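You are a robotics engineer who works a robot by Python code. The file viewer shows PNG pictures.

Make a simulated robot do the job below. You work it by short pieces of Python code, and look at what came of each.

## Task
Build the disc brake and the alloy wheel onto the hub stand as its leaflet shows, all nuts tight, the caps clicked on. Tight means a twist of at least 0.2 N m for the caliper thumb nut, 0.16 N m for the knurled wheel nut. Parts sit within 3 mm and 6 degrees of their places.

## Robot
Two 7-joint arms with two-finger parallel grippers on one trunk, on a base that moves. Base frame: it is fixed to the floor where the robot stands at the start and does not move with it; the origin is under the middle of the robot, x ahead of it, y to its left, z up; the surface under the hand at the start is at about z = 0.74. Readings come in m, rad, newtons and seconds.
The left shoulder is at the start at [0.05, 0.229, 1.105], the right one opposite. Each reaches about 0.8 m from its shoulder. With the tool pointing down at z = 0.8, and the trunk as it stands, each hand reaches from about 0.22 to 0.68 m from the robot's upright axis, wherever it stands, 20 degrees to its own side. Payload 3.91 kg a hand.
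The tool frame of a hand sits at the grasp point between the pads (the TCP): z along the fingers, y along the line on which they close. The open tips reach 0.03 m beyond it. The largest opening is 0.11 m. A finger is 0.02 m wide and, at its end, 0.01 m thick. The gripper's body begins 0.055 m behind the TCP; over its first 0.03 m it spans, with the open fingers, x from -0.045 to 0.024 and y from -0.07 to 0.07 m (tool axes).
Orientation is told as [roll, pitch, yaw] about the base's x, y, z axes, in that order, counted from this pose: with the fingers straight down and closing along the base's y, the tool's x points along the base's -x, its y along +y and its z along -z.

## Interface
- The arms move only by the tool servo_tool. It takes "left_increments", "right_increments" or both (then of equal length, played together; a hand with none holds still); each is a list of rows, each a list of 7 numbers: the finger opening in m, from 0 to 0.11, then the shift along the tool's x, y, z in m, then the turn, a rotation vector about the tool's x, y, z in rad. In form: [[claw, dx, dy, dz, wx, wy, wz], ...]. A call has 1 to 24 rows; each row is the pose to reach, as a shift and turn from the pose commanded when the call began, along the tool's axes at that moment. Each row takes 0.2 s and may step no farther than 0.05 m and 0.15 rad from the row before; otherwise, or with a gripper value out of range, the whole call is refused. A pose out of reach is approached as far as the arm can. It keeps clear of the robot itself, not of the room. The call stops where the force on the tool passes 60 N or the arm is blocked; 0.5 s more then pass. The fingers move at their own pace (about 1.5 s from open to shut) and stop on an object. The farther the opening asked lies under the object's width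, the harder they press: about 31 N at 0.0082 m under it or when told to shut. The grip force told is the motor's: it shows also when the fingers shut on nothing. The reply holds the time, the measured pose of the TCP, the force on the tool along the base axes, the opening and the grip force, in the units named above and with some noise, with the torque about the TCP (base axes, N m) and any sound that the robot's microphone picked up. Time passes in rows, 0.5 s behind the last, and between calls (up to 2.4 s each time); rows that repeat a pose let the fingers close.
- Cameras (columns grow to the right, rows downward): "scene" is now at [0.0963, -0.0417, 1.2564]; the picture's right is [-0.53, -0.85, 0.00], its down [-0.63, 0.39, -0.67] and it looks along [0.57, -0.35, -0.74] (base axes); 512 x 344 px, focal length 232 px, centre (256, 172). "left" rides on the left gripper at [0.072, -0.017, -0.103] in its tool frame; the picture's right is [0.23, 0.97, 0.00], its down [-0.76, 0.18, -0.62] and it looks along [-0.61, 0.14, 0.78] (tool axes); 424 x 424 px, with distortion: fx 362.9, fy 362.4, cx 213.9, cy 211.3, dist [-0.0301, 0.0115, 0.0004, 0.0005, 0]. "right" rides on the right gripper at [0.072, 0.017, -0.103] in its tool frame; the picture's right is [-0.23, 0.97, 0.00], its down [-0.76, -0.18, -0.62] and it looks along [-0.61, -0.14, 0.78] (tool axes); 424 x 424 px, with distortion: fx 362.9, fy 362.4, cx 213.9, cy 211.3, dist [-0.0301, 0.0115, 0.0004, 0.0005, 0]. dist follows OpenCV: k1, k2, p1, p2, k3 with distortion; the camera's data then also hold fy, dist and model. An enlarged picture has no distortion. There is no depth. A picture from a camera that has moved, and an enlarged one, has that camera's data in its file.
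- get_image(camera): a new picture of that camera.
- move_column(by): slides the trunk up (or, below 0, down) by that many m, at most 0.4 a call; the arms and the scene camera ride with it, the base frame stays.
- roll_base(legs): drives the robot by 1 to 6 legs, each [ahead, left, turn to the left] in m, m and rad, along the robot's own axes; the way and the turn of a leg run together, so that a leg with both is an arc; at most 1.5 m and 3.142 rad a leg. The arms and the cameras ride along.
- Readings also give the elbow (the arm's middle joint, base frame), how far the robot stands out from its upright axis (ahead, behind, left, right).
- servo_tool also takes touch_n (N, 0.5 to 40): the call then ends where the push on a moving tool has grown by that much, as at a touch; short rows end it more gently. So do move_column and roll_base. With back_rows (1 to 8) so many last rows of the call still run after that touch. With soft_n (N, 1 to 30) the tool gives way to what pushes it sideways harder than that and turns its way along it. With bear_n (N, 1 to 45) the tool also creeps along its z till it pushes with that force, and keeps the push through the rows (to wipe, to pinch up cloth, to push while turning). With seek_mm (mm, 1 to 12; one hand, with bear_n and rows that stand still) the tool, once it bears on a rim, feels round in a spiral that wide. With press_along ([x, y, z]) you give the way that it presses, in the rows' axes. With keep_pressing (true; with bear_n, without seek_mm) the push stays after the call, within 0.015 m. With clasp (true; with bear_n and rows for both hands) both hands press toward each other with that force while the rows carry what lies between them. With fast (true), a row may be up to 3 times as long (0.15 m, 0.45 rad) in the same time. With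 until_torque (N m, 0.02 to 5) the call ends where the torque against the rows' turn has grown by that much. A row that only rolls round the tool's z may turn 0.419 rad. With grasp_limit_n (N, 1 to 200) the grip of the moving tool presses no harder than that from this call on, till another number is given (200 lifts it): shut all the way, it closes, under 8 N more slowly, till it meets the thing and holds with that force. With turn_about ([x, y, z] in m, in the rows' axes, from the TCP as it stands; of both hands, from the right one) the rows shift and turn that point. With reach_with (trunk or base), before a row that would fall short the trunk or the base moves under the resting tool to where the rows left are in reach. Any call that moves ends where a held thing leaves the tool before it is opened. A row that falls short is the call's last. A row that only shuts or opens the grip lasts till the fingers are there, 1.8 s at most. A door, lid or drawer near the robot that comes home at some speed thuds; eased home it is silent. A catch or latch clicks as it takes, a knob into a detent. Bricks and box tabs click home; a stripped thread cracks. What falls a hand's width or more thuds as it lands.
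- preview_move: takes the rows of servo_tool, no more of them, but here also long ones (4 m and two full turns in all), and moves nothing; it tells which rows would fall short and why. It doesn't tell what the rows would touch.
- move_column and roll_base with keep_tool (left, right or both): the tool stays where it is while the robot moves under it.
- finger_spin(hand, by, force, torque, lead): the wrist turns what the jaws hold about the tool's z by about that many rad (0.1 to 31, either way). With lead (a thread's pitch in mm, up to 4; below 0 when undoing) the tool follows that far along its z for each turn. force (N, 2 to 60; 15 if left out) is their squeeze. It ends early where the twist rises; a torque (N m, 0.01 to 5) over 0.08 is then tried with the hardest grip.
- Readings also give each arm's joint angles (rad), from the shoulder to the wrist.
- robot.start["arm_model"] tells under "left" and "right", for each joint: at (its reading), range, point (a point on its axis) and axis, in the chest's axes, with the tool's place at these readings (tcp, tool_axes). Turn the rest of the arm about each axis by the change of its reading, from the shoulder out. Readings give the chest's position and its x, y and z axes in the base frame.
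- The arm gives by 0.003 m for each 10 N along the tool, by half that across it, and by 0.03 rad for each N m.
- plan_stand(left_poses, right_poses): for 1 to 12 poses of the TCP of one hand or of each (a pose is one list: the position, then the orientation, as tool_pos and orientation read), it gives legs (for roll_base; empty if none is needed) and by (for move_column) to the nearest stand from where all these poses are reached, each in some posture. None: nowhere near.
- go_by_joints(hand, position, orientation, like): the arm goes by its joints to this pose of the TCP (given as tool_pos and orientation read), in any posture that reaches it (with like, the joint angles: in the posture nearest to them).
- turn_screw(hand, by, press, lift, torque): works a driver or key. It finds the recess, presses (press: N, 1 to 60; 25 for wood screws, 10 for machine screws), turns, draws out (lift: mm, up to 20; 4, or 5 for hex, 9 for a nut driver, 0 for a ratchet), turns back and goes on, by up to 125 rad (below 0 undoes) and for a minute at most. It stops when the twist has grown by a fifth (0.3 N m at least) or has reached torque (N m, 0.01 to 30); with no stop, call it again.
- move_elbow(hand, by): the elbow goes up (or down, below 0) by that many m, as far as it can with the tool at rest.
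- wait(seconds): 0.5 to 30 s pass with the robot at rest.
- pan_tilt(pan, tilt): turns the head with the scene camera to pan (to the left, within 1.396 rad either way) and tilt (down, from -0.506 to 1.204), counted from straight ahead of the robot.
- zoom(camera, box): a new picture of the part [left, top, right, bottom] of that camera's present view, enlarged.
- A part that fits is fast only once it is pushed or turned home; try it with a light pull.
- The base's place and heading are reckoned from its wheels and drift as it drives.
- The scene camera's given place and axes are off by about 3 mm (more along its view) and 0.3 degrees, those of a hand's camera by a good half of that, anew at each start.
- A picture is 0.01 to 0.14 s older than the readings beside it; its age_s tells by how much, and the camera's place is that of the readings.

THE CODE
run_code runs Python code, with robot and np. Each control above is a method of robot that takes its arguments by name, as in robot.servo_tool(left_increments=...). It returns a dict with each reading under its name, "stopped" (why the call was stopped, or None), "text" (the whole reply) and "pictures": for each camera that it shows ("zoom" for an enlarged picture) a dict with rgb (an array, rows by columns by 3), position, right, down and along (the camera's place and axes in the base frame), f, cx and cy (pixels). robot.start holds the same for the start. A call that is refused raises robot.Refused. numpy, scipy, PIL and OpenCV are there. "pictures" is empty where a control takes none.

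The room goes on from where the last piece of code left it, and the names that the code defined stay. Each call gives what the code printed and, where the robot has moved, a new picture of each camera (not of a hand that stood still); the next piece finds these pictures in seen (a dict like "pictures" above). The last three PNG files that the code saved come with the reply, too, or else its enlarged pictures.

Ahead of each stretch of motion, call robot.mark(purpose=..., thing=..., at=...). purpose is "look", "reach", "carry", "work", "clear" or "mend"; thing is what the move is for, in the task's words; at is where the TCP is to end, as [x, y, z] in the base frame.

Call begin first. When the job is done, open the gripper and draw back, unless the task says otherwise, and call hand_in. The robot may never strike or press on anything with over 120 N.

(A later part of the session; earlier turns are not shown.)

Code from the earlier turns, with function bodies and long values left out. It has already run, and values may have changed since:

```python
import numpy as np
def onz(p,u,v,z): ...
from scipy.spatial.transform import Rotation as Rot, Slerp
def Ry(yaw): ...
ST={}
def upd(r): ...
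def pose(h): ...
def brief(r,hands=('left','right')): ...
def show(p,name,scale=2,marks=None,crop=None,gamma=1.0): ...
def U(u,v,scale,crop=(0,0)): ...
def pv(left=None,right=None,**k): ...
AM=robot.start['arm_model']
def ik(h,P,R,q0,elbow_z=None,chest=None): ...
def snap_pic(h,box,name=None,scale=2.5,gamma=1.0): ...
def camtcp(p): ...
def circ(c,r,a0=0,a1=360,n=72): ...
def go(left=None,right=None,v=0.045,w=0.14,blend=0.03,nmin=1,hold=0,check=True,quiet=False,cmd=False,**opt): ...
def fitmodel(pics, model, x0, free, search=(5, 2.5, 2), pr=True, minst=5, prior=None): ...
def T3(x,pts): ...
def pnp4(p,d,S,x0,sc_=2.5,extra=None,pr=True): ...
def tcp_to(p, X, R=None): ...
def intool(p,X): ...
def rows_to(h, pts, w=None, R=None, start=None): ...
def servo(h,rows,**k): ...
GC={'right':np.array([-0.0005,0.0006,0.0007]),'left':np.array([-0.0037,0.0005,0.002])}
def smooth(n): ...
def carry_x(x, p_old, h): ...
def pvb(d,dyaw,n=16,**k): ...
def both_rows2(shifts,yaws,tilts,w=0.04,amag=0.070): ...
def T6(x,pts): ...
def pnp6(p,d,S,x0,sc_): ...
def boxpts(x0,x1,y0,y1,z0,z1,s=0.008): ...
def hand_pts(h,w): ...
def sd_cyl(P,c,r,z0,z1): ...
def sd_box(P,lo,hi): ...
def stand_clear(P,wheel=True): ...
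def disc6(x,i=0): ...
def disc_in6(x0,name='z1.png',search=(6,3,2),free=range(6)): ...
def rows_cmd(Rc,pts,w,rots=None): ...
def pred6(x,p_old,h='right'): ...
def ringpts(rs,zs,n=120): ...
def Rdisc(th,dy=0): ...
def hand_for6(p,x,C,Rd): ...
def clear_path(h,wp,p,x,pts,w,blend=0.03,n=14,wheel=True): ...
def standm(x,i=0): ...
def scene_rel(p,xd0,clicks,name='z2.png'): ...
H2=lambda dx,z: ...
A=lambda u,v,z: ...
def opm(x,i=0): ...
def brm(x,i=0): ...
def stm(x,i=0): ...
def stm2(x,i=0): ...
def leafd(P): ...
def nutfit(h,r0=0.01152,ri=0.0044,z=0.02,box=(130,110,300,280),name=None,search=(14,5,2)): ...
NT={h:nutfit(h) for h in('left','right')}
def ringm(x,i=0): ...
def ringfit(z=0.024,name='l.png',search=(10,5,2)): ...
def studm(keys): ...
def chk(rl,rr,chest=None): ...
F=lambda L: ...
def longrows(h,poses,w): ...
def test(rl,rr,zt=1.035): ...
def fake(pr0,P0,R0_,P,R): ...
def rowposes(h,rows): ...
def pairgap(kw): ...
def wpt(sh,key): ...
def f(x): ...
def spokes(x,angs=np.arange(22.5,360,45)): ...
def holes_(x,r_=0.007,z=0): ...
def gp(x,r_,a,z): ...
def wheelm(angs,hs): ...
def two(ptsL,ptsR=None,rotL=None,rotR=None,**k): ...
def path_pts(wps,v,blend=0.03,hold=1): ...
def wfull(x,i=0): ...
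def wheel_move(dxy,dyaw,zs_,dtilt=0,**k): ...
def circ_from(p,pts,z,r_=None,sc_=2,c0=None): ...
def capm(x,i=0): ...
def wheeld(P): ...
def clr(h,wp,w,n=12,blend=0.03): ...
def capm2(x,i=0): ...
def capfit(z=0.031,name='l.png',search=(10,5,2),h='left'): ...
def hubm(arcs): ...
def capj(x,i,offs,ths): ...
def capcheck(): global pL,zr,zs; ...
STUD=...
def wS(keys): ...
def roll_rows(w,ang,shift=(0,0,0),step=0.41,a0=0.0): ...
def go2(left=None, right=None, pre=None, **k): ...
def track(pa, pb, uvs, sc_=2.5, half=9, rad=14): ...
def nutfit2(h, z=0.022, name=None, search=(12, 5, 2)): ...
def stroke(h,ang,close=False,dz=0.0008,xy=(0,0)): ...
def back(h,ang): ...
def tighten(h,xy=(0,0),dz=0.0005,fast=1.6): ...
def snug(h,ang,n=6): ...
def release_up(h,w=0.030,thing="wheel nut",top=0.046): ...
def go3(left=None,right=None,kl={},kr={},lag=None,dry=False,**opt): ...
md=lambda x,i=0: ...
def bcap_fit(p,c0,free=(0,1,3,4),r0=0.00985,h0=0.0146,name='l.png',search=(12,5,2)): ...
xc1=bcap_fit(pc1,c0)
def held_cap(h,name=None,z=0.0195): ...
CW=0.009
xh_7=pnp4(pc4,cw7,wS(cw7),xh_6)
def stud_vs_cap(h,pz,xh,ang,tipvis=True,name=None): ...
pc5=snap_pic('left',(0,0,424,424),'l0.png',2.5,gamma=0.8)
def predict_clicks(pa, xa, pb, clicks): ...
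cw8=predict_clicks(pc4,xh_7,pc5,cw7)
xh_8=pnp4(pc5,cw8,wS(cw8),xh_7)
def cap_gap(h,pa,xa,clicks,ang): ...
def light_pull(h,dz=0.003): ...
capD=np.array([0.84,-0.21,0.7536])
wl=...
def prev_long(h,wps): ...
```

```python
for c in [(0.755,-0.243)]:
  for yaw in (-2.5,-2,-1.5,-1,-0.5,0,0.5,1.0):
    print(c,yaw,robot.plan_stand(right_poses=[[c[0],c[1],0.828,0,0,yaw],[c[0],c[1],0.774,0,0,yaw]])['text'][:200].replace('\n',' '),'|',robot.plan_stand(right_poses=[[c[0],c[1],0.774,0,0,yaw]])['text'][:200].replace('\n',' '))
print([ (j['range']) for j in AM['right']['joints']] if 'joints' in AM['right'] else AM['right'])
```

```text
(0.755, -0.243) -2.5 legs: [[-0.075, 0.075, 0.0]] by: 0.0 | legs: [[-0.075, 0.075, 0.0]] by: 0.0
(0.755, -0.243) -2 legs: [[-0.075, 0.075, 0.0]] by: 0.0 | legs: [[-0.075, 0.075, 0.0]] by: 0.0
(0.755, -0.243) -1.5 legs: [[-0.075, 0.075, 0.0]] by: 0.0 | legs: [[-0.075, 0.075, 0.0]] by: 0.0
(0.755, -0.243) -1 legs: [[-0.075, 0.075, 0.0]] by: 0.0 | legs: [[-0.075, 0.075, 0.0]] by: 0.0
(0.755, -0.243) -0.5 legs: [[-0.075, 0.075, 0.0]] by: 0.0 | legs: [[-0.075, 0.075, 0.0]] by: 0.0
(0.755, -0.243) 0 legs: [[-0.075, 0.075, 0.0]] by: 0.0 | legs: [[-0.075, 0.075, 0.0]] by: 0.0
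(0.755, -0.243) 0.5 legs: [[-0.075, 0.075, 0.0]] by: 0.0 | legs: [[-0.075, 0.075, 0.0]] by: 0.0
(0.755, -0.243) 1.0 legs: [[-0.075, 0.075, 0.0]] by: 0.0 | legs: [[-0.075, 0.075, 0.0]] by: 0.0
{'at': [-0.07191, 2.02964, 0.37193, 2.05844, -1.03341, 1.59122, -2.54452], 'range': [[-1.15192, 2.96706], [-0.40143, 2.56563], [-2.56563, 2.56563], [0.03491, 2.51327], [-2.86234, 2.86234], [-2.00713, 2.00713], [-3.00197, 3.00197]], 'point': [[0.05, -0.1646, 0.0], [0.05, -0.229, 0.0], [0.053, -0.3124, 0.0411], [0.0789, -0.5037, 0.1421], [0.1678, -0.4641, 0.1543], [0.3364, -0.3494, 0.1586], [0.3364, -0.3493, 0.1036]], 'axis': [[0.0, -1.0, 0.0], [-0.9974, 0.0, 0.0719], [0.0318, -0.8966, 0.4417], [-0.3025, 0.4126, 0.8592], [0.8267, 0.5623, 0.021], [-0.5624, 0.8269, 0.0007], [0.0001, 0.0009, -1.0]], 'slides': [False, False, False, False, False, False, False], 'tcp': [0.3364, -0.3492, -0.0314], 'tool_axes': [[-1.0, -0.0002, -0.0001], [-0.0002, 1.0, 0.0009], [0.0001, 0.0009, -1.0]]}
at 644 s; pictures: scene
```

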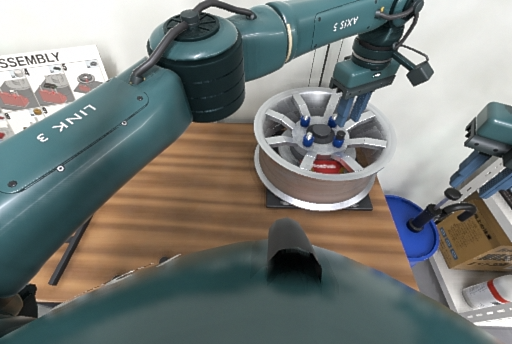

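```python
cp,CR=np.array(ST['chest position']),np.array(ST['chest axes']).T
for dz in (0,0.06,0.1):
    ch=(cp+[0,0,dz],CR)
    for h,c,yaw in [('right',(0.705,-0.21),2.0),('right',(0.755,-0.243),2.0),('right',(0.84,-0.21),2.0),('left',(0.84,-0.21),-1.14),('left',(0.755,-0.243),-1.14)]:
        for z in (0.828,0.774):
            q0=np.array([1.44,0.17,-1.36,0.97,-1.79,1.66,0.5]) if h=='right' else np.array([1.46,1.1,-1.77,2.31,-1.81,1.39,-1.35])
            q,e,er,el=ik(h,np.array([c[0],c[1],z]),Ry(yaw),q0,chest=ch)
            print(dz,h,c,z,q.round(2),round(e,4),el.round(3))
    for s in ('++','+-'):
        for z in (0.955,0.909):
            q,e,er,el=ik('left',np.array([*STUD[s][:2],z]),Ry(-1.14),np.array(ST['left_joint angles']),chest=ch); print(dz,'left',s,z,q.round(2),round(e,4))
```

```text
0 right (0.705, -0.21) 0.828 [ 1.17 -0.3  -1.61  1.71 -1.94  1.7   1.45] 0.0 [ 0.415 -0.281  0.987]
0 right (0.705, -0.21) 0.774 [ 1.16 -0.3  -1.76  1.64 -1.97  1.54  1.44] 0.0 [ 0.413 -0.28   0.982]
0 right (0.755, -0.243) 0.828 [ 1.15 -0.4  -1.57  1.47 -1.98  1.67  1.3 ] 0.009 [ 0.444 -0.272  0.989]
0 right (0.755, -0.243) 0.774 [ 0.94 -0.4  -1.57  1.38 -2.19  1.69  1.19] 0.0053 [ 0.448 -0.243  0.938]
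0 right (0.84, -0.21) 0.828 [ 1.05 -0.4  -1.57  1.52 -2.07  1.59  1.33] 0.0715 [ 0.446 -0.26   0.965]
0 right (0.84, -0.21) 0.774 [ 0.82 -0.4  -1.57  1.44 -2.32  1.62  1.22] 0.066 [ 0.451 -0.221  0.912]
0 left (0.84, -0.21) 0.828 [ 2.09  1.63 -2.57  2.51 -1.91  1.33 -1.65] 0.035 [ 1.099 -0.099  1.084]
0 left (0.84, -0.21) 0.774 [ 1.8   1.52 -2.57  2.51 -2.2   1.14 -1.46] 0.013 [ 1.094 -0.126  1.092]
0 left (0.755, -0.243) 0.828 [ 1.73  1.06 -2.18  2.51 -1.89  1.24 -1.12] 0.0156 [ 1.033 -0.253  1.117]
0 left (0.755, -0.243) 0.774 [ 1.25  1.12 -1.91  2.49 -2.17  1.32 -1.12] 0.0 [ 1.043 -0.232  1.048]
0 left ++ 0.955 [ 1.66 -0.08 -1.57  1.01 -1.49  1.61 -1.5 ] 0.0
0 left ++ 0.909 [ 1.59 -0.07 -1.62  1.02 -1.53  1.54 -1.5 ] 0.0
0 left +- 0.955 [ 1.65 -0.4  -1.57  0.21 -1.52  1.64 -1.98] 0.0002
0 left +- 0.909 [ 1.57 -0.37 -1.61  0.28 -1.53  1.56 -1.94] 0.0
0.06 right (0.705, -0.21) 0.828 [ 1.19 -0.3  -1.8   1.64 -1.95  1.49  1.45] 0.0 [ 0.415 -0.282  1.049]
0.06 right (0.705, -0.21) 0.774 [ 1.19 -0.34 -1.97  1.54 -1.93  1.31  1.45] 0.0 [ 0.425 -0.279  1.048]
0.06 right (0.755, -0.243) 0.828 [ 0.92 -0.4  -1.57  1.37 -2.22  1.68  1.18] 0.0049 [ 0.448 -0.239  0.993]
0.06 right (0.755, -0.243) 0.774 [ 0.76 -0.4  -1.57  1.25 -2.38  1.63  1.08] 0.003 [ 0.452 -0.21   0.96 ]
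0.06 right (0.84, -0.21) 0.828 [ 0.79 -0.4  -1.57  1.43 -2.34  1.61  1.21] 0.0654 [ 0.451 -0.217  0.967]
0.06 right (0.84, -0.21) 0.774 [ 0.63 -0.4  -1.57  1.32 -2.51  1.56  1.11] 0.0614 [ 0.455 -0.183  0.938]
0.06 left (0.84, -0.21) 0.828 [ 1.77  1.5  -2.57  2.51 -2.24  1.13 -1.44] 0.0099 [ 1.093 -0.13   1.152]
0.06 left (0.84, -0.21) 0.774 [ 1.11  1.42 -2.08  2.42 -2.42  1.06 -1.34] 0.0 [ 1.086 -0.148  1.125]
0.06 left (0.755, -0.243) 0.828 [ 1.24  1.12 -1.91  2.48 -2.19  1.31 -1.12] 0.0 [ 1.042 -0.232  1.105]
0.06 left (0.755, -0.243) 0.774 [ 1.11  1.06 -1.96  2.35 -2.33  1.22 -1.11] 0.0 [ 1.032 -0.237  1.08 ]
0.06 left ++ 0.955 [ 1.57 -0.07 -1.63  1.02 -1.54  1.52 -1.5 ] 0.0
0.06 left ++ 0.909 [ 1.49 -0.08 -1.67  1.   -1.58  1.45 -1.51] 0.0
0.06 left +- 0.955 [ 1.55 -0.37 -1.62  0.27 -1.53  1.54 -1.95] 0.0
0.06 left +- 0.909 [ 1.45 -0.4  -1.57  0.2  -1.64  1.47 -1.98] 0.0014
0.1 right (0.705, -0.21) 0.828 [ 1.22 -0.34 -1.94  1.57 -1.91  1.33  1.46] 0.0 [ 0.424 -0.282  1.096]
0.1 right (0.705, -0.21) 0.774 [ 1.05 -0.32 -1.99  1.44 -2.04  1.3   1.39] 0.0 [ 0.422 -0.262  1.052]
0.1 right (0.755, -0.243) 0.828 [ 0.79 -0.4  -1.57  1.28 -2.34  1.65  1.1 ] 0.0032 [ 0.451 -0.217  1.008]
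0.1 right (0.755, -0.243) 0.774 [ 0.67 -0.4  -1.57  1.15 -2.48  1.55  1.01] 0.0037 [ 0.454 -0.191  0.984]
0.1 right (0.84, -0.21) 0.828 [ 0.67 -0.4  -1.57  1.35 -2.47  1.58  1.13] 0.0622 [ 0.454 -0.191  0.984]
0.1 right (0.84, -0.21) 0.774 [ 0.54 -0.4  -1.57  1.23 -2.6   1.5   1.05] 0.0606 [ 0.458 -0.163  0.964]
0.1 left (0.84, -0.21) 0.828 [ 1.14  1.45 -2.06  2.45 -2.39  1.09 -1.36] 0.0 [ 1.089 -0.14   1.171]
0.1 left (0.84, -0.21) 0.774 [ 0.98  1.33 -2.04  2.3  -2.51  0.99 -1.28] 0.0 [ 1.077 -0.164  1.143]
0.1 left (0.755, -0.243) 0.828 [ 1.14  1.07 -1.95  2.38 -2.3   1.25 -1.11] 0.0 [ 1.035 -0.235  1.126]
0.1 left (0.755, -0.243) 0.774 [ 1.01  1.01 -1.96  2.24 -2.41  1.16 -1.11] 0.0 [ 1.024 -0.237  1.099]
0.1 left ++ 0.955 [ 1.5  -0.08 -1.67  1.   -1.58  1.46 -1.5 ] 0.0
0.1 left ++ 0.909 [ 1.42 -0.1  -1.71  0.95 -1.62  1.39 -1.53] 0.0
0.1 left +- 0.955 [ 1.46 -0.4  -1.57  0.21 -1.63  1.48 -1.98] 0.001
0.1 left +- 0.909 [ 1.38 -0.4  -1.57  0.19 -1.68  1.4  -1.99] 0.0052
at 644 s; pictures: none, as the robot has not moved
```

```python
robot.mark(purpose="reach",thing="black nut cap",at=[0.84,-0.21,0.774])
r=upd(robot.move_column(by=0.12)); brief(r,['left','right'])
wl=[((0.62,-0.36,0.965),None,0.04),((0.81,-0.255,0.875),None,0.04),((capD[0],capD[1],0.822),None,0.04)]
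print(clr('left',wl,0.04,n=16)); pv(left=wl)
print(prev_long('left',[((0.62,-0.36,0.965),-1.14),((0.81,-0.255,0.875),-1.14),((0.84,-0.21,0.822),-1.14),((0.84,-0.21,0.774),-1.14)]))
```

```text
t 646.4 stopped: None
  left p [ 0.3648 -0.4784  1.07  ] o [-0.002  0.004 -1.142] F [-0.4, 0.5, 0.6] T [-0.03, 0.02, -0.01] w 0.0281 gf 0.0 q [ 1.65 -0.4  -1.56  0.54 -1.51  1.62 -1.65]
  right p [ 0.224  -0.293   1.0843] o [0.005 0.    0.996] F [-0.2, 0.0, -0.1] T [-0.03, 0.01, -0.01] w 0.0306 gf 0.1 q [ 1.41  1.3  -1.2   2.19 -1.48  1.78  1.35]
[0.159, 0.145, 0.131, 0.116, 0.102, 0.088, 0.076, 0.082, 0.105, 0.135, 0.17, 0.198, 0.227, 0.259, 0.284, 0.31]
15 every row is in reach
every row is in reach
at 646 s; pictures: scene, right, left
```

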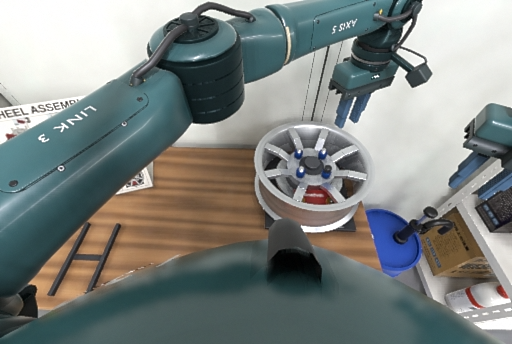

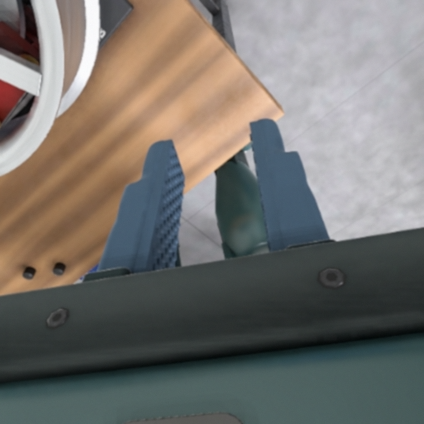

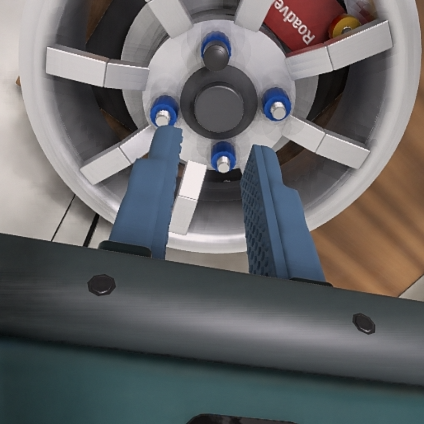

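```python
r=go(left=wl,hold=1)
pd1=snap_pic('left',(110,10,310,210),'l.png',2.5,gamma=0.7)
```

```text
t 649.8 stopped: None
  left p [ 0.8413 -0.2086  0.822 ] o [-0.004  0.002 -1.143] F [-0.5, -0.6, -1.0] T [0.02, -0.03, 0.0] w 0.0402 gf 0.0 q [ 1.12  1.39 -2.13  2.38 -2.45  1.01 -1.32]
  > left joints allow a turn about the tool's z of: [1.745, -4.363]
at 650 s; pictures: scene, left, l.png
```

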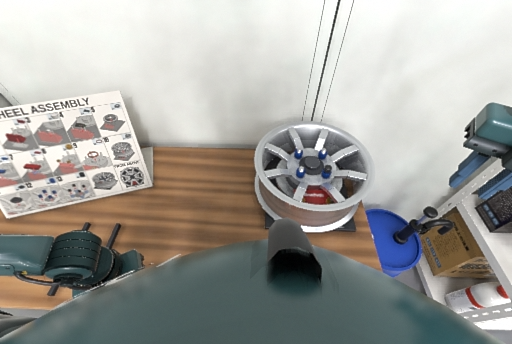

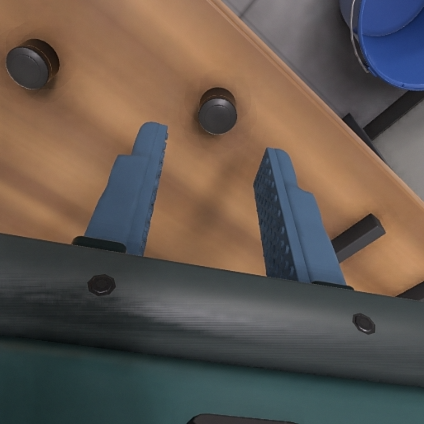

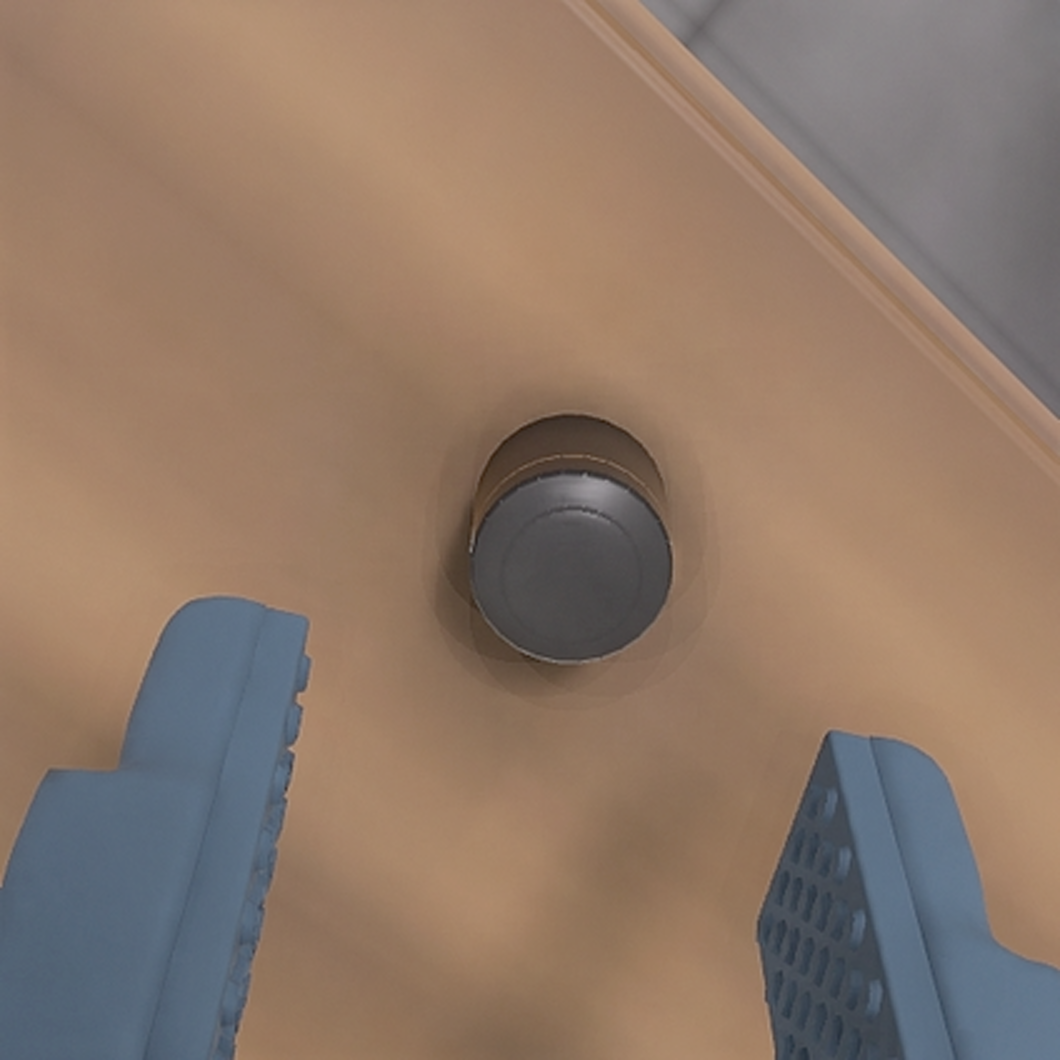

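```python
c0=onz(pd1,*U(571,567,2.5),0.7536)
xd1=bcap_fit(pd1,c0,free=(0,1,2),r0=xc1[3],h0=xc1[4],name='l0.png')
pf=robot.get_image(camera='left')['pictures']['left']; capB=onz(pf,27,67,xd1[2]); print('cap B',capB)
X=xd1[:3].copy(); assert abs(X[2]-0.7536)<0.003
tg=tcp_to(pd1,X+[0,0,0.020]); P,R=pose('left'); print(tg,tg-P)
r=go(left=[(tg+[0,0,0.02],None,0.032),(tg,None,0.032)],v=0.016,blend=0.012,hold=1)
pd2=snap_pic('left',(130,90,300,260))
xd2=bcap_fit(pd2,xd1[:3],free=(0,1,2),r0=xc1[3],h0=xc1[4],search=(20,8,3,2))
o=intool(pd2,xd2[:3])-GC['left']; print('from GC',o)
```

```text
fit n 79 mad px 0.25 [ 0.845  -0.2105  0.7533  0.0097  0.0142]
cap B [ 0.75963629 -0.24544308  0.75330755]
[ 0.8416082  -0.20575186  0.7747279 ] [ 0.0003082   0.00284814 -0.0472721 ]
t 651.2 stopped: None
  left p [ 0.8417 -0.2073  0.7733] o [-0.004  0.002 -1.143] F [-0.5, 0.5, 0.0] T [0.03, 0.03, -0.03] w 0.0322 gf 0.0 q [ 1.01  1.27 -2.14  2.23 -2.56  0.92 -1.22]
  > left joints allow a turn about the tool's z of: [1.92, -4.363]
fit n 80 mad px 0.23 [ 0.8446 -0.2107  0.7537  0.0097  0.0142]
from GC [-0.00048713  0.00031527  0.0193586 ]
at 651 s; pictures: scene, left, l0.png, l.png
```

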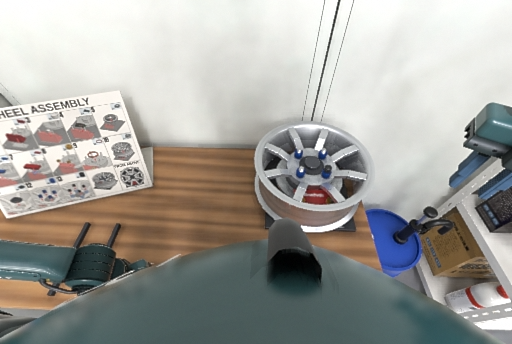

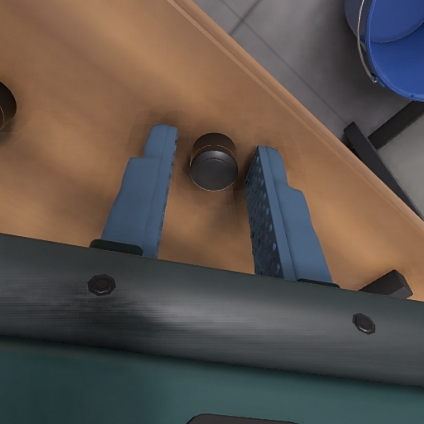

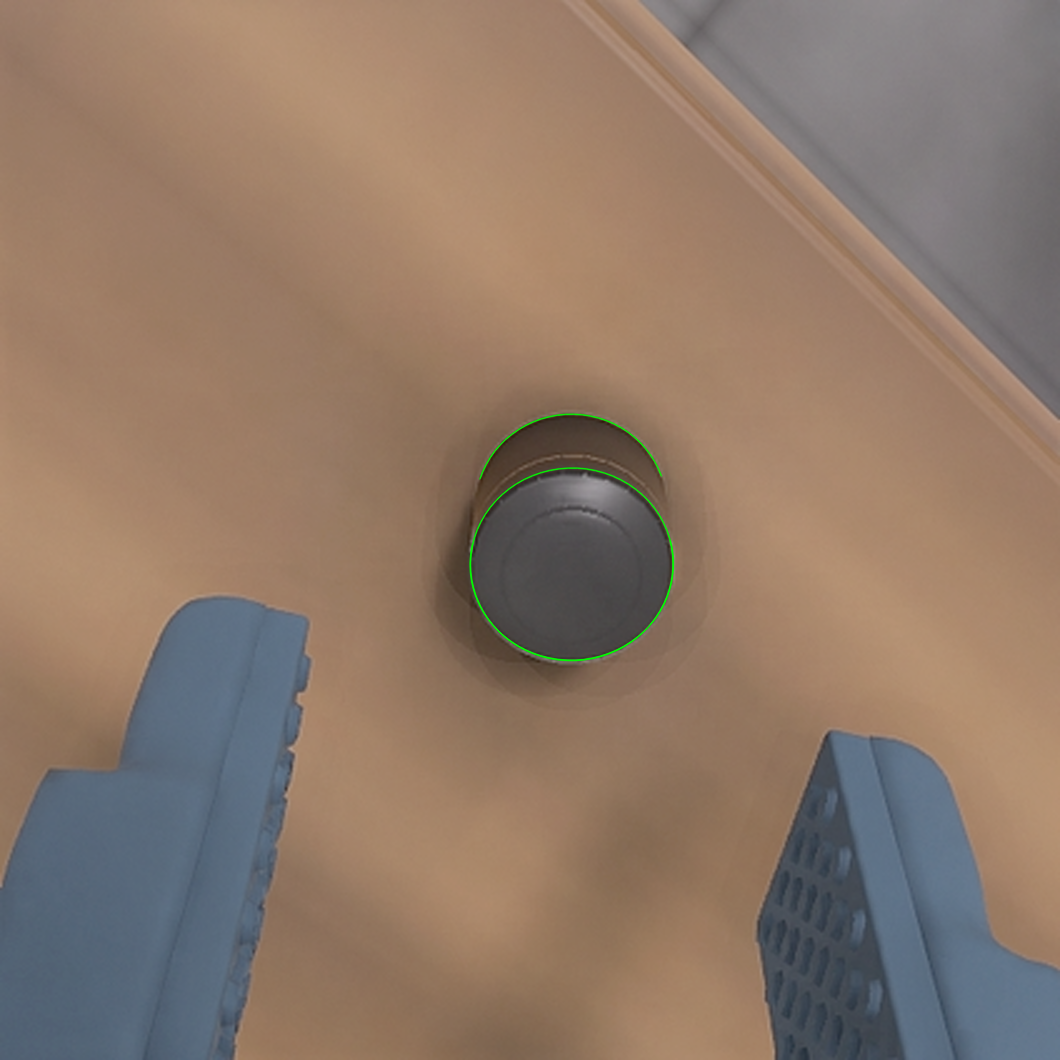

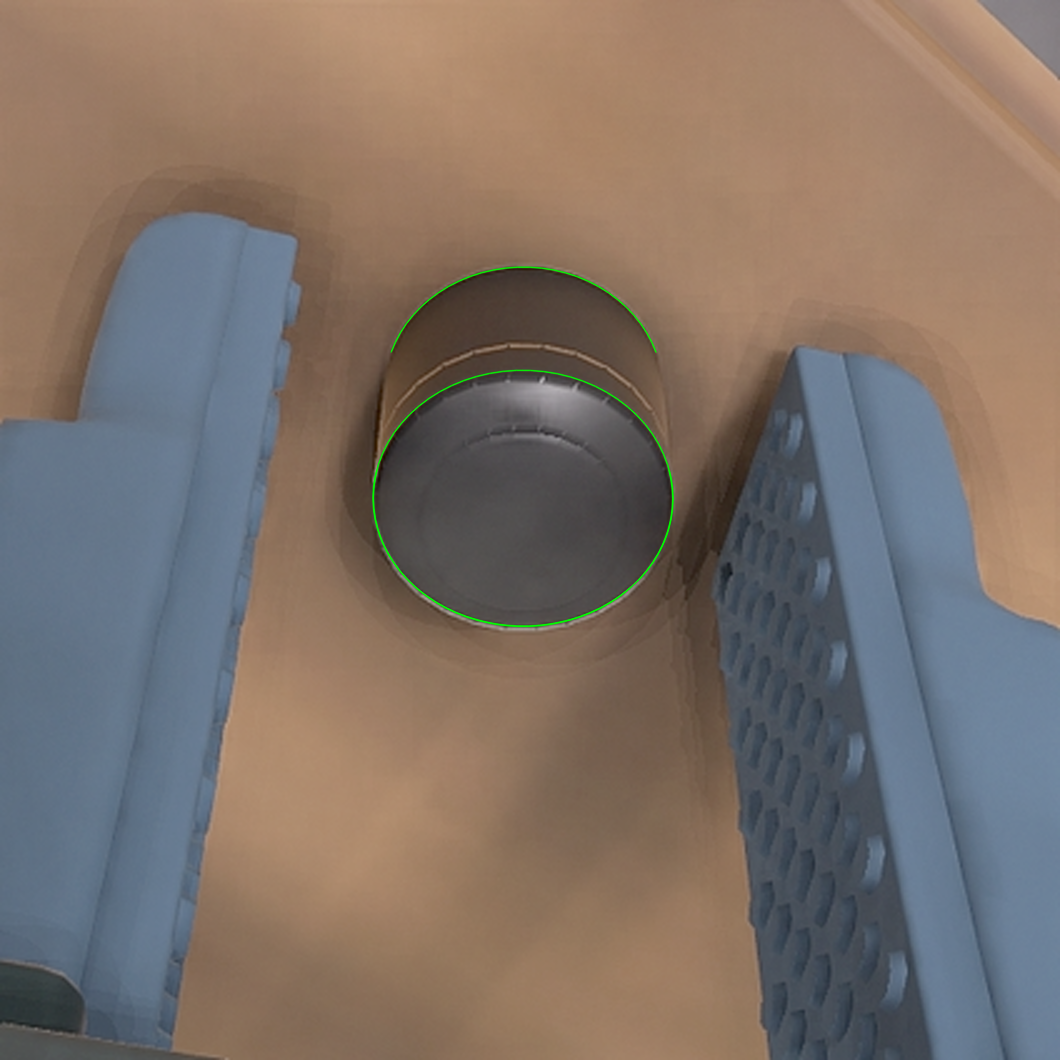

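```python
r=servo('left',[[CW,0,0,0,0,0,0]]*2)
pd3=held_cap('left',name='l1.png')
assert 0.016<ST['left_grip_width']<0.021
P,R=pose('left')
hov=np.array([0.4388,-0.4816,0.951])
wl=[(P+[0,-0.003,0.04],None,CW),((0.80,-0.26,0.875),None,CW),((0.63,-0.37,0.957),None,CW),((0.48,-0.457,0.96),None,CW),(hov,None,CW)]
print(clr('left',wl,0.02,n=20))
robot.mark(purpose="carry",thing="black nut cap",at=[0.4388,-0.4816,0.909])
r=go(left=wl,hold=1)
pd4=snap_pic('left',(0,0,424,424),'l0.png',2.5,gamma=0.8)
pd4z=snap_pic('left',(160,70,270,195),'l.png',2.5,gamma=0.8)
```

```text
t 652.2 stopped: None
  left p [ 0.8416 -0.2074  0.7735] o [-0.004  0.002 -1.143] F [0.4, -0.6, 0.5] T [0.0, 0.0, 0.0] w 0.0187 gf 30.8 q [ 1.01  1.27 -2.14  2.23 -2.56  0.92 -1.23]
  > left joints allow a turn about the tool's z of: [1.92, -4.363]
fit n 67 mad px 0.27 [ 0.8439 -0.2109  0.7539  0.0097  0.0142]
from GC [-0.0003 -0.0003  0.0194]
[0.313, 0.31, 0.297, 0.278, 0.259, 0.237, 0.214, 0.192, 0.173, 0.157, 0.132, 0.108, 0.085, 0.063, 0.049, 0.048, 0.048, 0.048, 0.045, 0.04]
t 655.6 stopped: None
  left p [ 0.4379 -0.4846  0.9497] o [-0.004  0.002 -1.143] F [0.0, 0.0, -1.0] T [0.0, -0.03, 0.03] w 0.0187 gf 30.6 q [ 1.43 -0.09 -1.63  0.97 -1.66  1.44 -1.52]
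  > left joints allow a turn about the tool's z of: [1.396, -4.538]
at 656 s; pictures: scene, left, l1.png, l0.png, l.png
```

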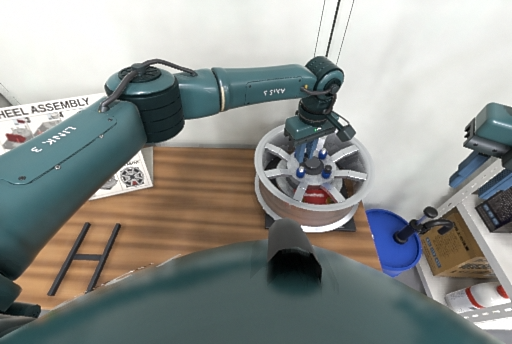

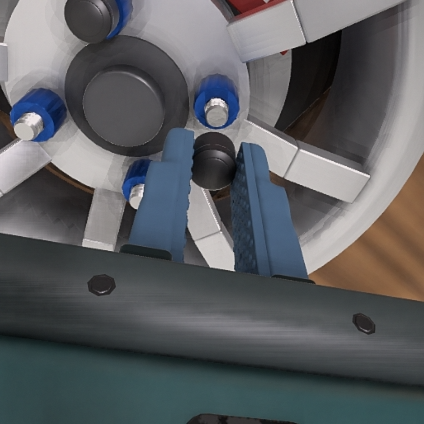

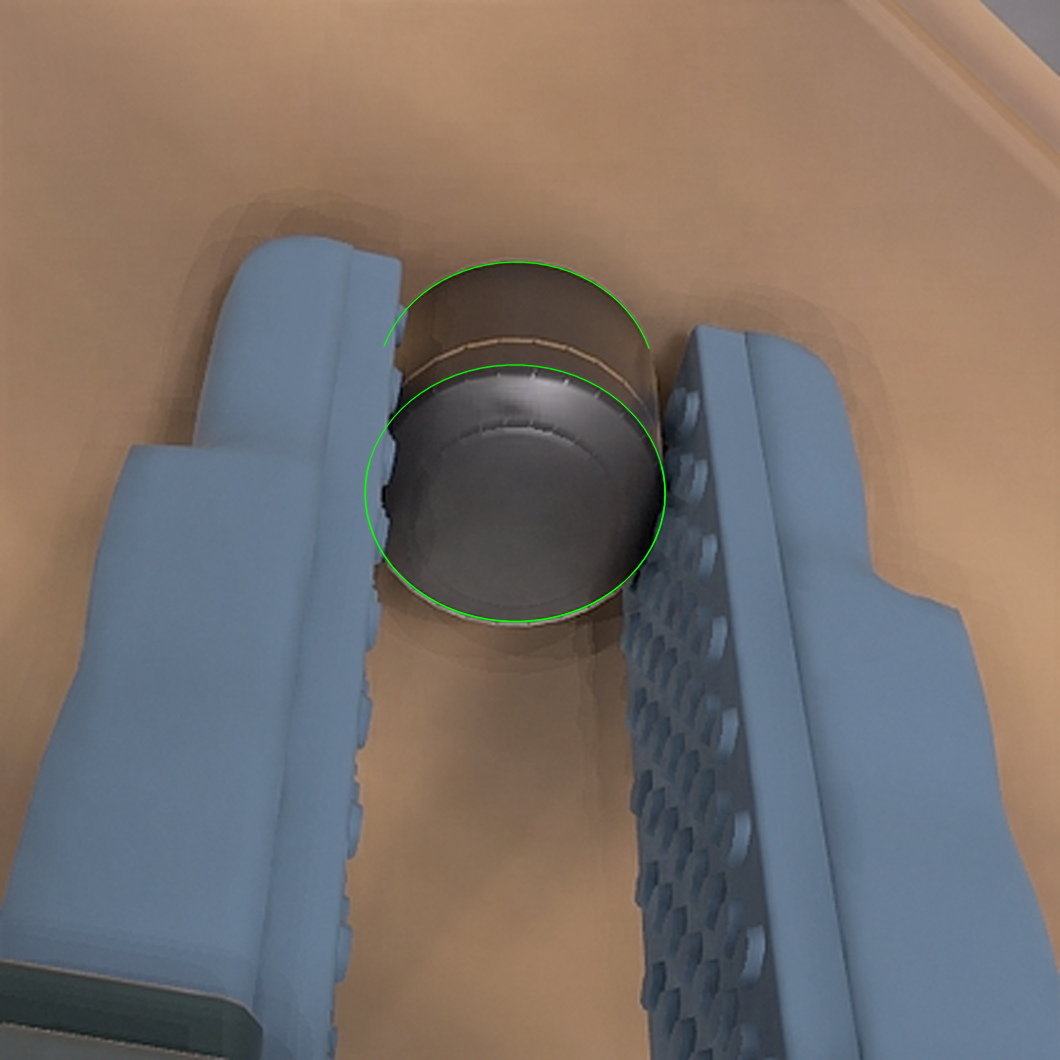

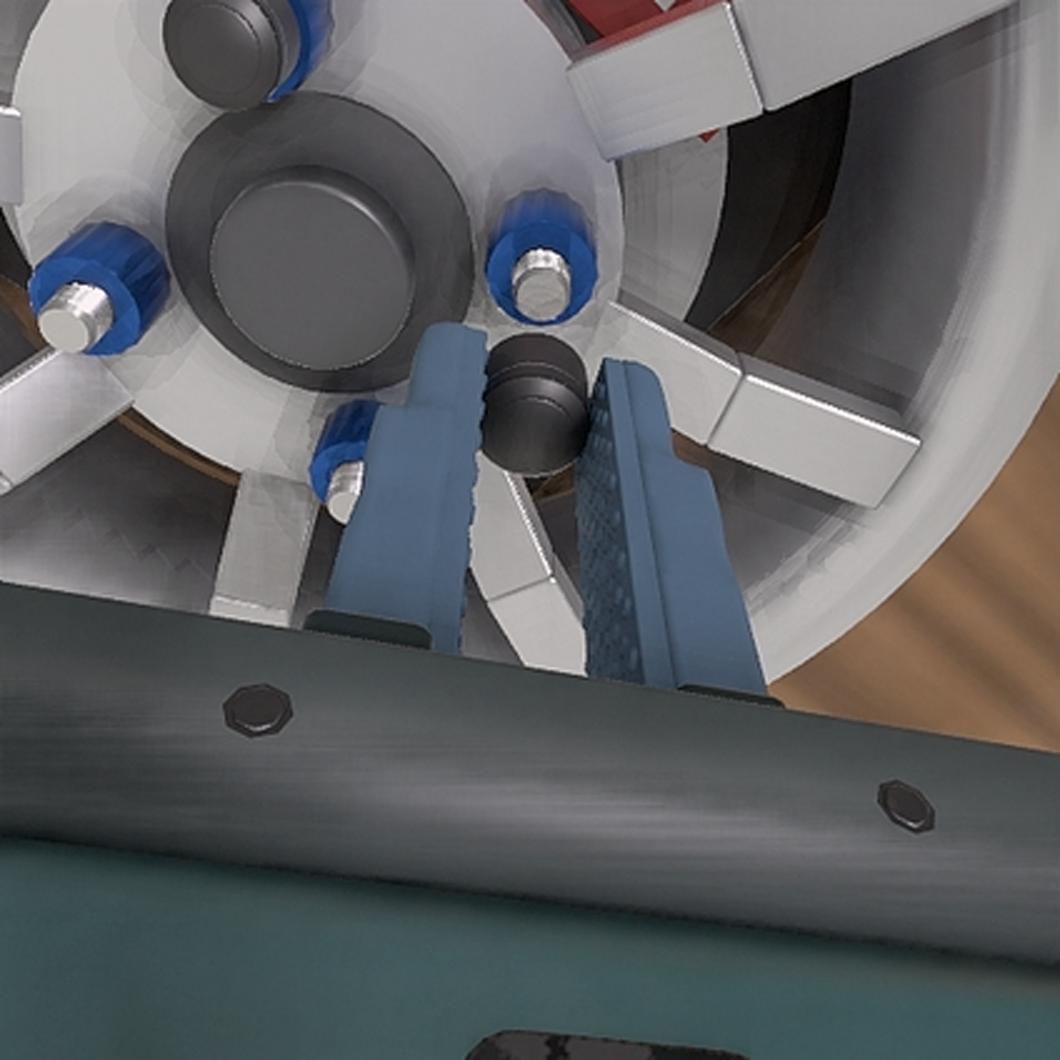

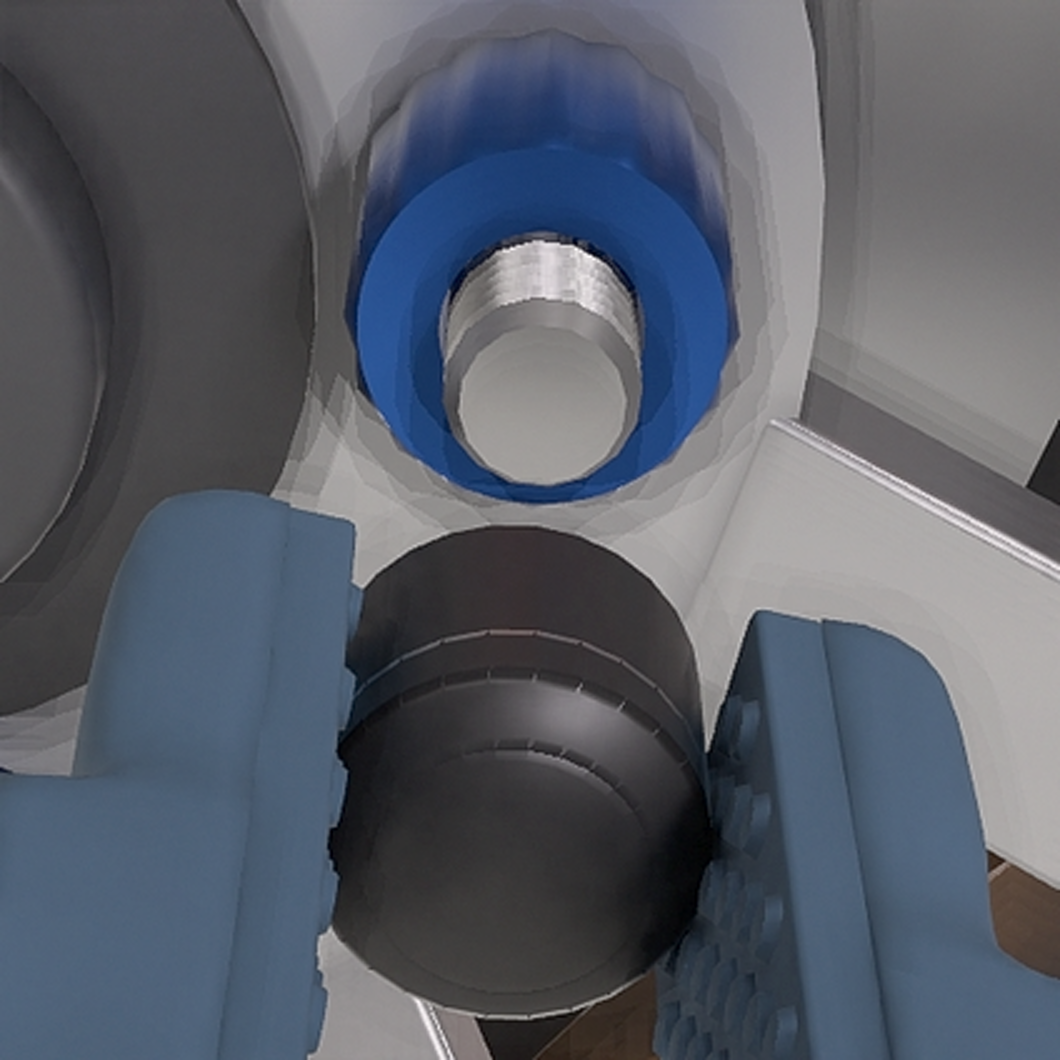

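```python
cwa={('r',67.5,1):(567,70),('r',67.5,-1):(608,161),('k',67.5,1):(730,9),('k',67.5,-1):(765,111),('r',22.5,1):(611,302),('k',22.5,1):(744,373),('k',22.5,-1):(706,444),
('e',22.5,1):(920,441),('e',22.5,-1):(876,507),('r',292.5,-1):(243,473),('k',292.5,-1):(211,600),('r',247.5,1):(133,401),('k',337.5,1):(553,580),('k',337.5,-1):(489,600),('s',225):(65,328)}
xa=pnp4(pd4,cwa,wS(cwa),xh_7)
d=stud_vs_cap('left',pd4z,xa,45,name='l1.png')
AIM=np.array([0.0003,-0.0003,-0.002])
e=d-AIM; assert np.abs(e[:2]).max()<0.007 and -0.036<e[2]<-0.025
P,R=pose('left')
r=go(left=[(P+[e[0],e[1],-0.016],None),(P+e+[0,0,0.003],None)],v=0.012,blend=0.008,hold=1)
pd5,xb_5,cwb,d=cap_gap('left',pd4,xa,cwa,45)
```

```text
[ 0.4035 -0.5199  0.851  -0.0552] rms 0.98
fit n 77 mad px 0.32 [ 0.4415 -0.4858  0.883 ]
model tip [ 0.4408 -0.4866  0.883 ] fit [ 0.4415 -0.4858  0.883 ] cap shift [-0.0002 -0.0002  0.    ] tip - mouth [ 0.0005  0.0021 -0.0327]
t 656.6 stopped: None
  left p [ 0.4387 -0.4799  0.9242] o [-0.004  0.002 -1.142] F [-0.6, -0.1, -0.3] T [-0.01, -0.01, -0.01] w 0.0187 gf 30.6 q [ 1.39 -0.09 -1.66  0.96 -1.68  1.4  -1.52]
  > left joints allow a turn about the tool's z of: [1.396, -4.538]
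[ 0.4034 -0.519   0.8515 -0.0518] rms 0.70
fit n 13 mad px 0.76 [ 0.4407 -0.4855  0.8835]
model tip [ 0.4406 -0.4855  0.8835] fit [ 0.4407 -0.4855  0.8835] cap shift [-0.0002 -0.0002  0.    ] tip - mouth [-0.001  -0.0021 -0.0056]
at 657 s; pictures: scene, left, l1.png, l.png
```

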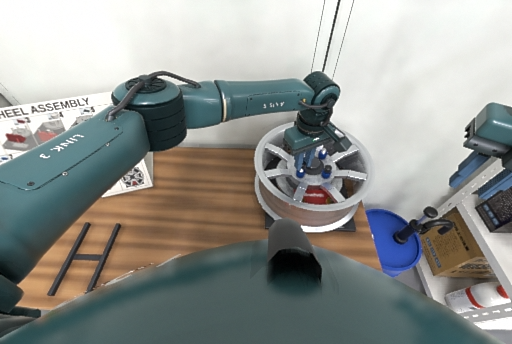

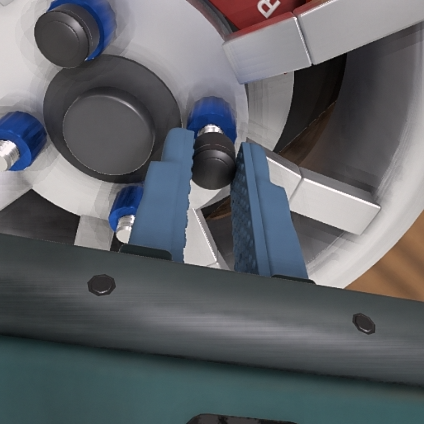

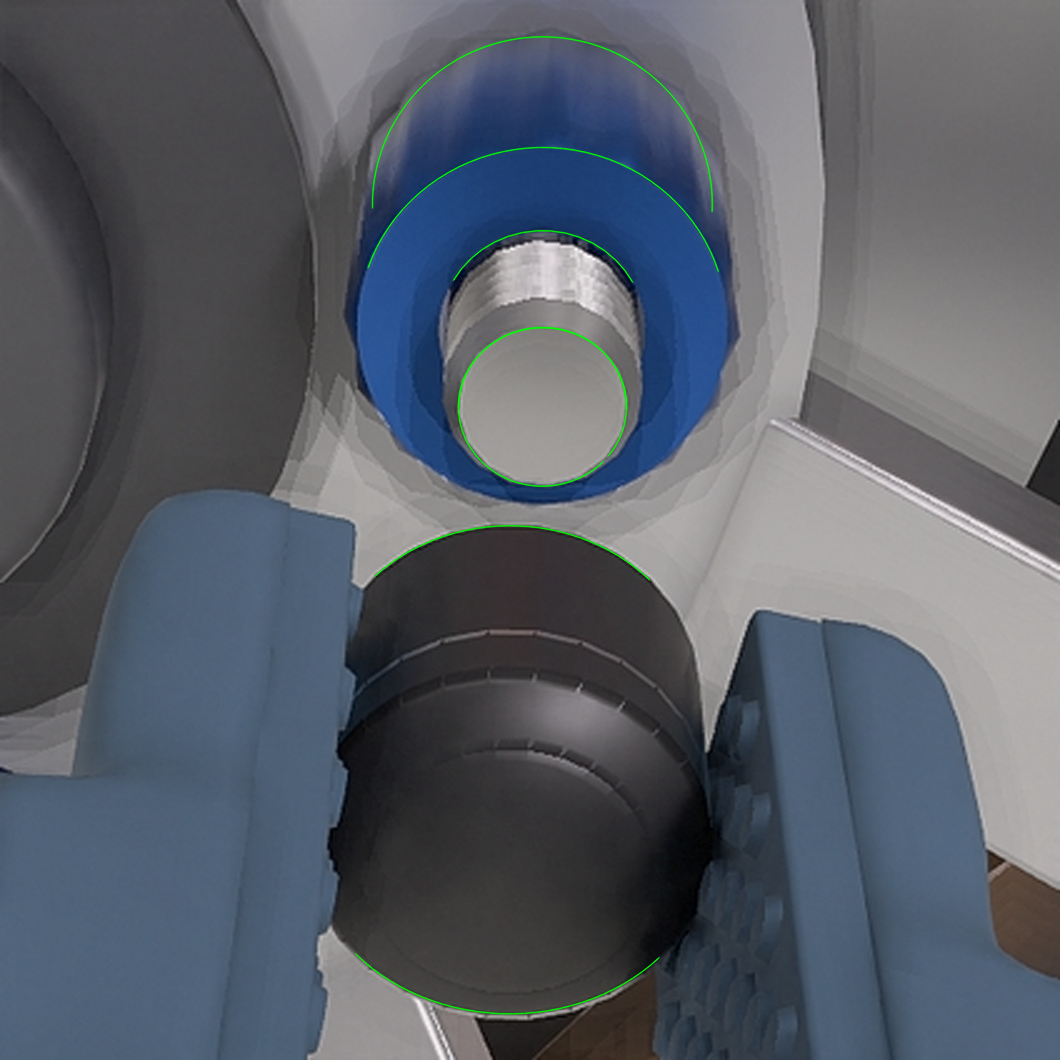

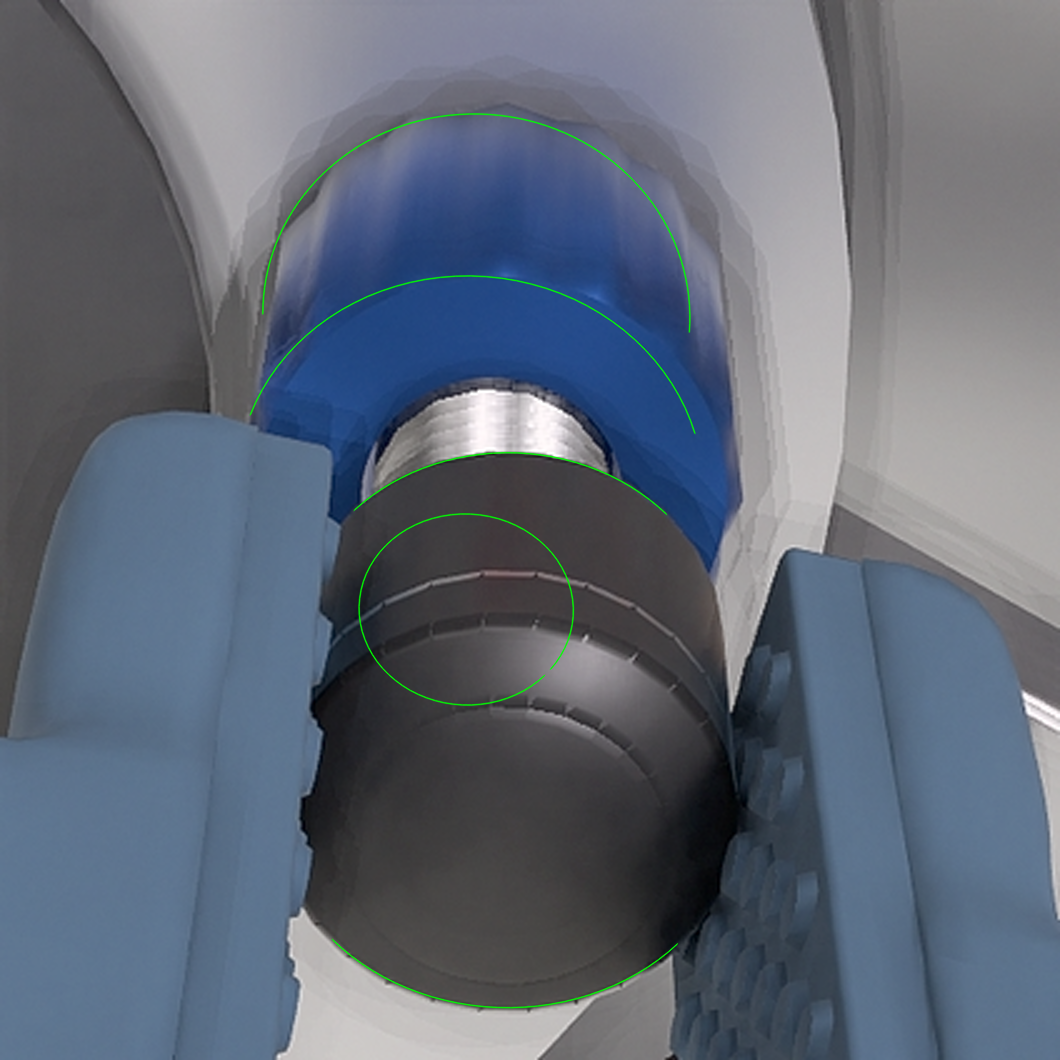

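```python
def stud_vs_cap(h,pz,xh,ang,tipvis=True,name=None,pre=(0.0007,0.0005)):
    tip=T3(xh,np.array([wS([('s',ang)])[('s',ang)]]))[0]
    th=np.degrees(np.arctan2(*(np.array(pz['position'])-tip)[[1,0]]))
    def md(x,i=0):
        m=[(circ(x-[0,0,0.0115],0.0115,th-70,th+70,n=30),False,0),(circ(x-[0,0,0.0115],0.0064,th-70,th+70,n=30),False,0)]
        if tipvis: m+=[(circ(x,0.005,th-90,th+90,n=30),False,0)]
        return m
    x=fitmodel([pz],md,tip+[pre[0],pre[1],0],[0,1],search=(8,5,3,2),minst=3)
    ct=camtcp(pz)+pz['R']@NT[h]; thc=np.degrees(np.arctan2(*(np.array(pz['position'])-ct)[[1,0]]))
    mc=lambda y,i=0:[(circ(y,xc1[3],thc+130,thc+230,n=30),False,0),(circ(y-[0,0,xc1[4]],xc1[3],thc-45,thc+45,n=30),False,0)]
    ct2=fitmodel([pz],mc,ct,[0,1],search=(4,2),minst=3,pr=False)
    cb=ct2-[0,0,xc1[4]]
    print('model tip',tip.round(4),'fit',x.round(4),'cap shift',(ct2-ct).round(4),'tip - mouth',(x-cb).round(4))
    show(pz,name or h[0]+'.png',2.5,marks=[m[0] for m in md(x)]+[m[0] for m in mc(ct2)]+[circ(x,0.005),circ(x-[0,0,0.032],0.0115,th-90,th+90)],gamma=0.8)
    return x-cb
pd5,xb_5,cwb,d=cap_gap('left',pd4,xa,cwa,45)
```

```text
[ 0.4034 -0.519   0.8515 -0.0518] rms 0.70
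fit n 52 mad px 0.32 [ 0.4416 -0.4848  0.8835]
model tip [ 0.4406 -0.4855  0.8835] fit [ 0.4416 -0.4848  0.8835] cap shift [-0.0002 -0.0002  0.    ] tip - mouth [-0.0001 -0.0014 -0.0056]
at 657 s; pictures: l.png
```

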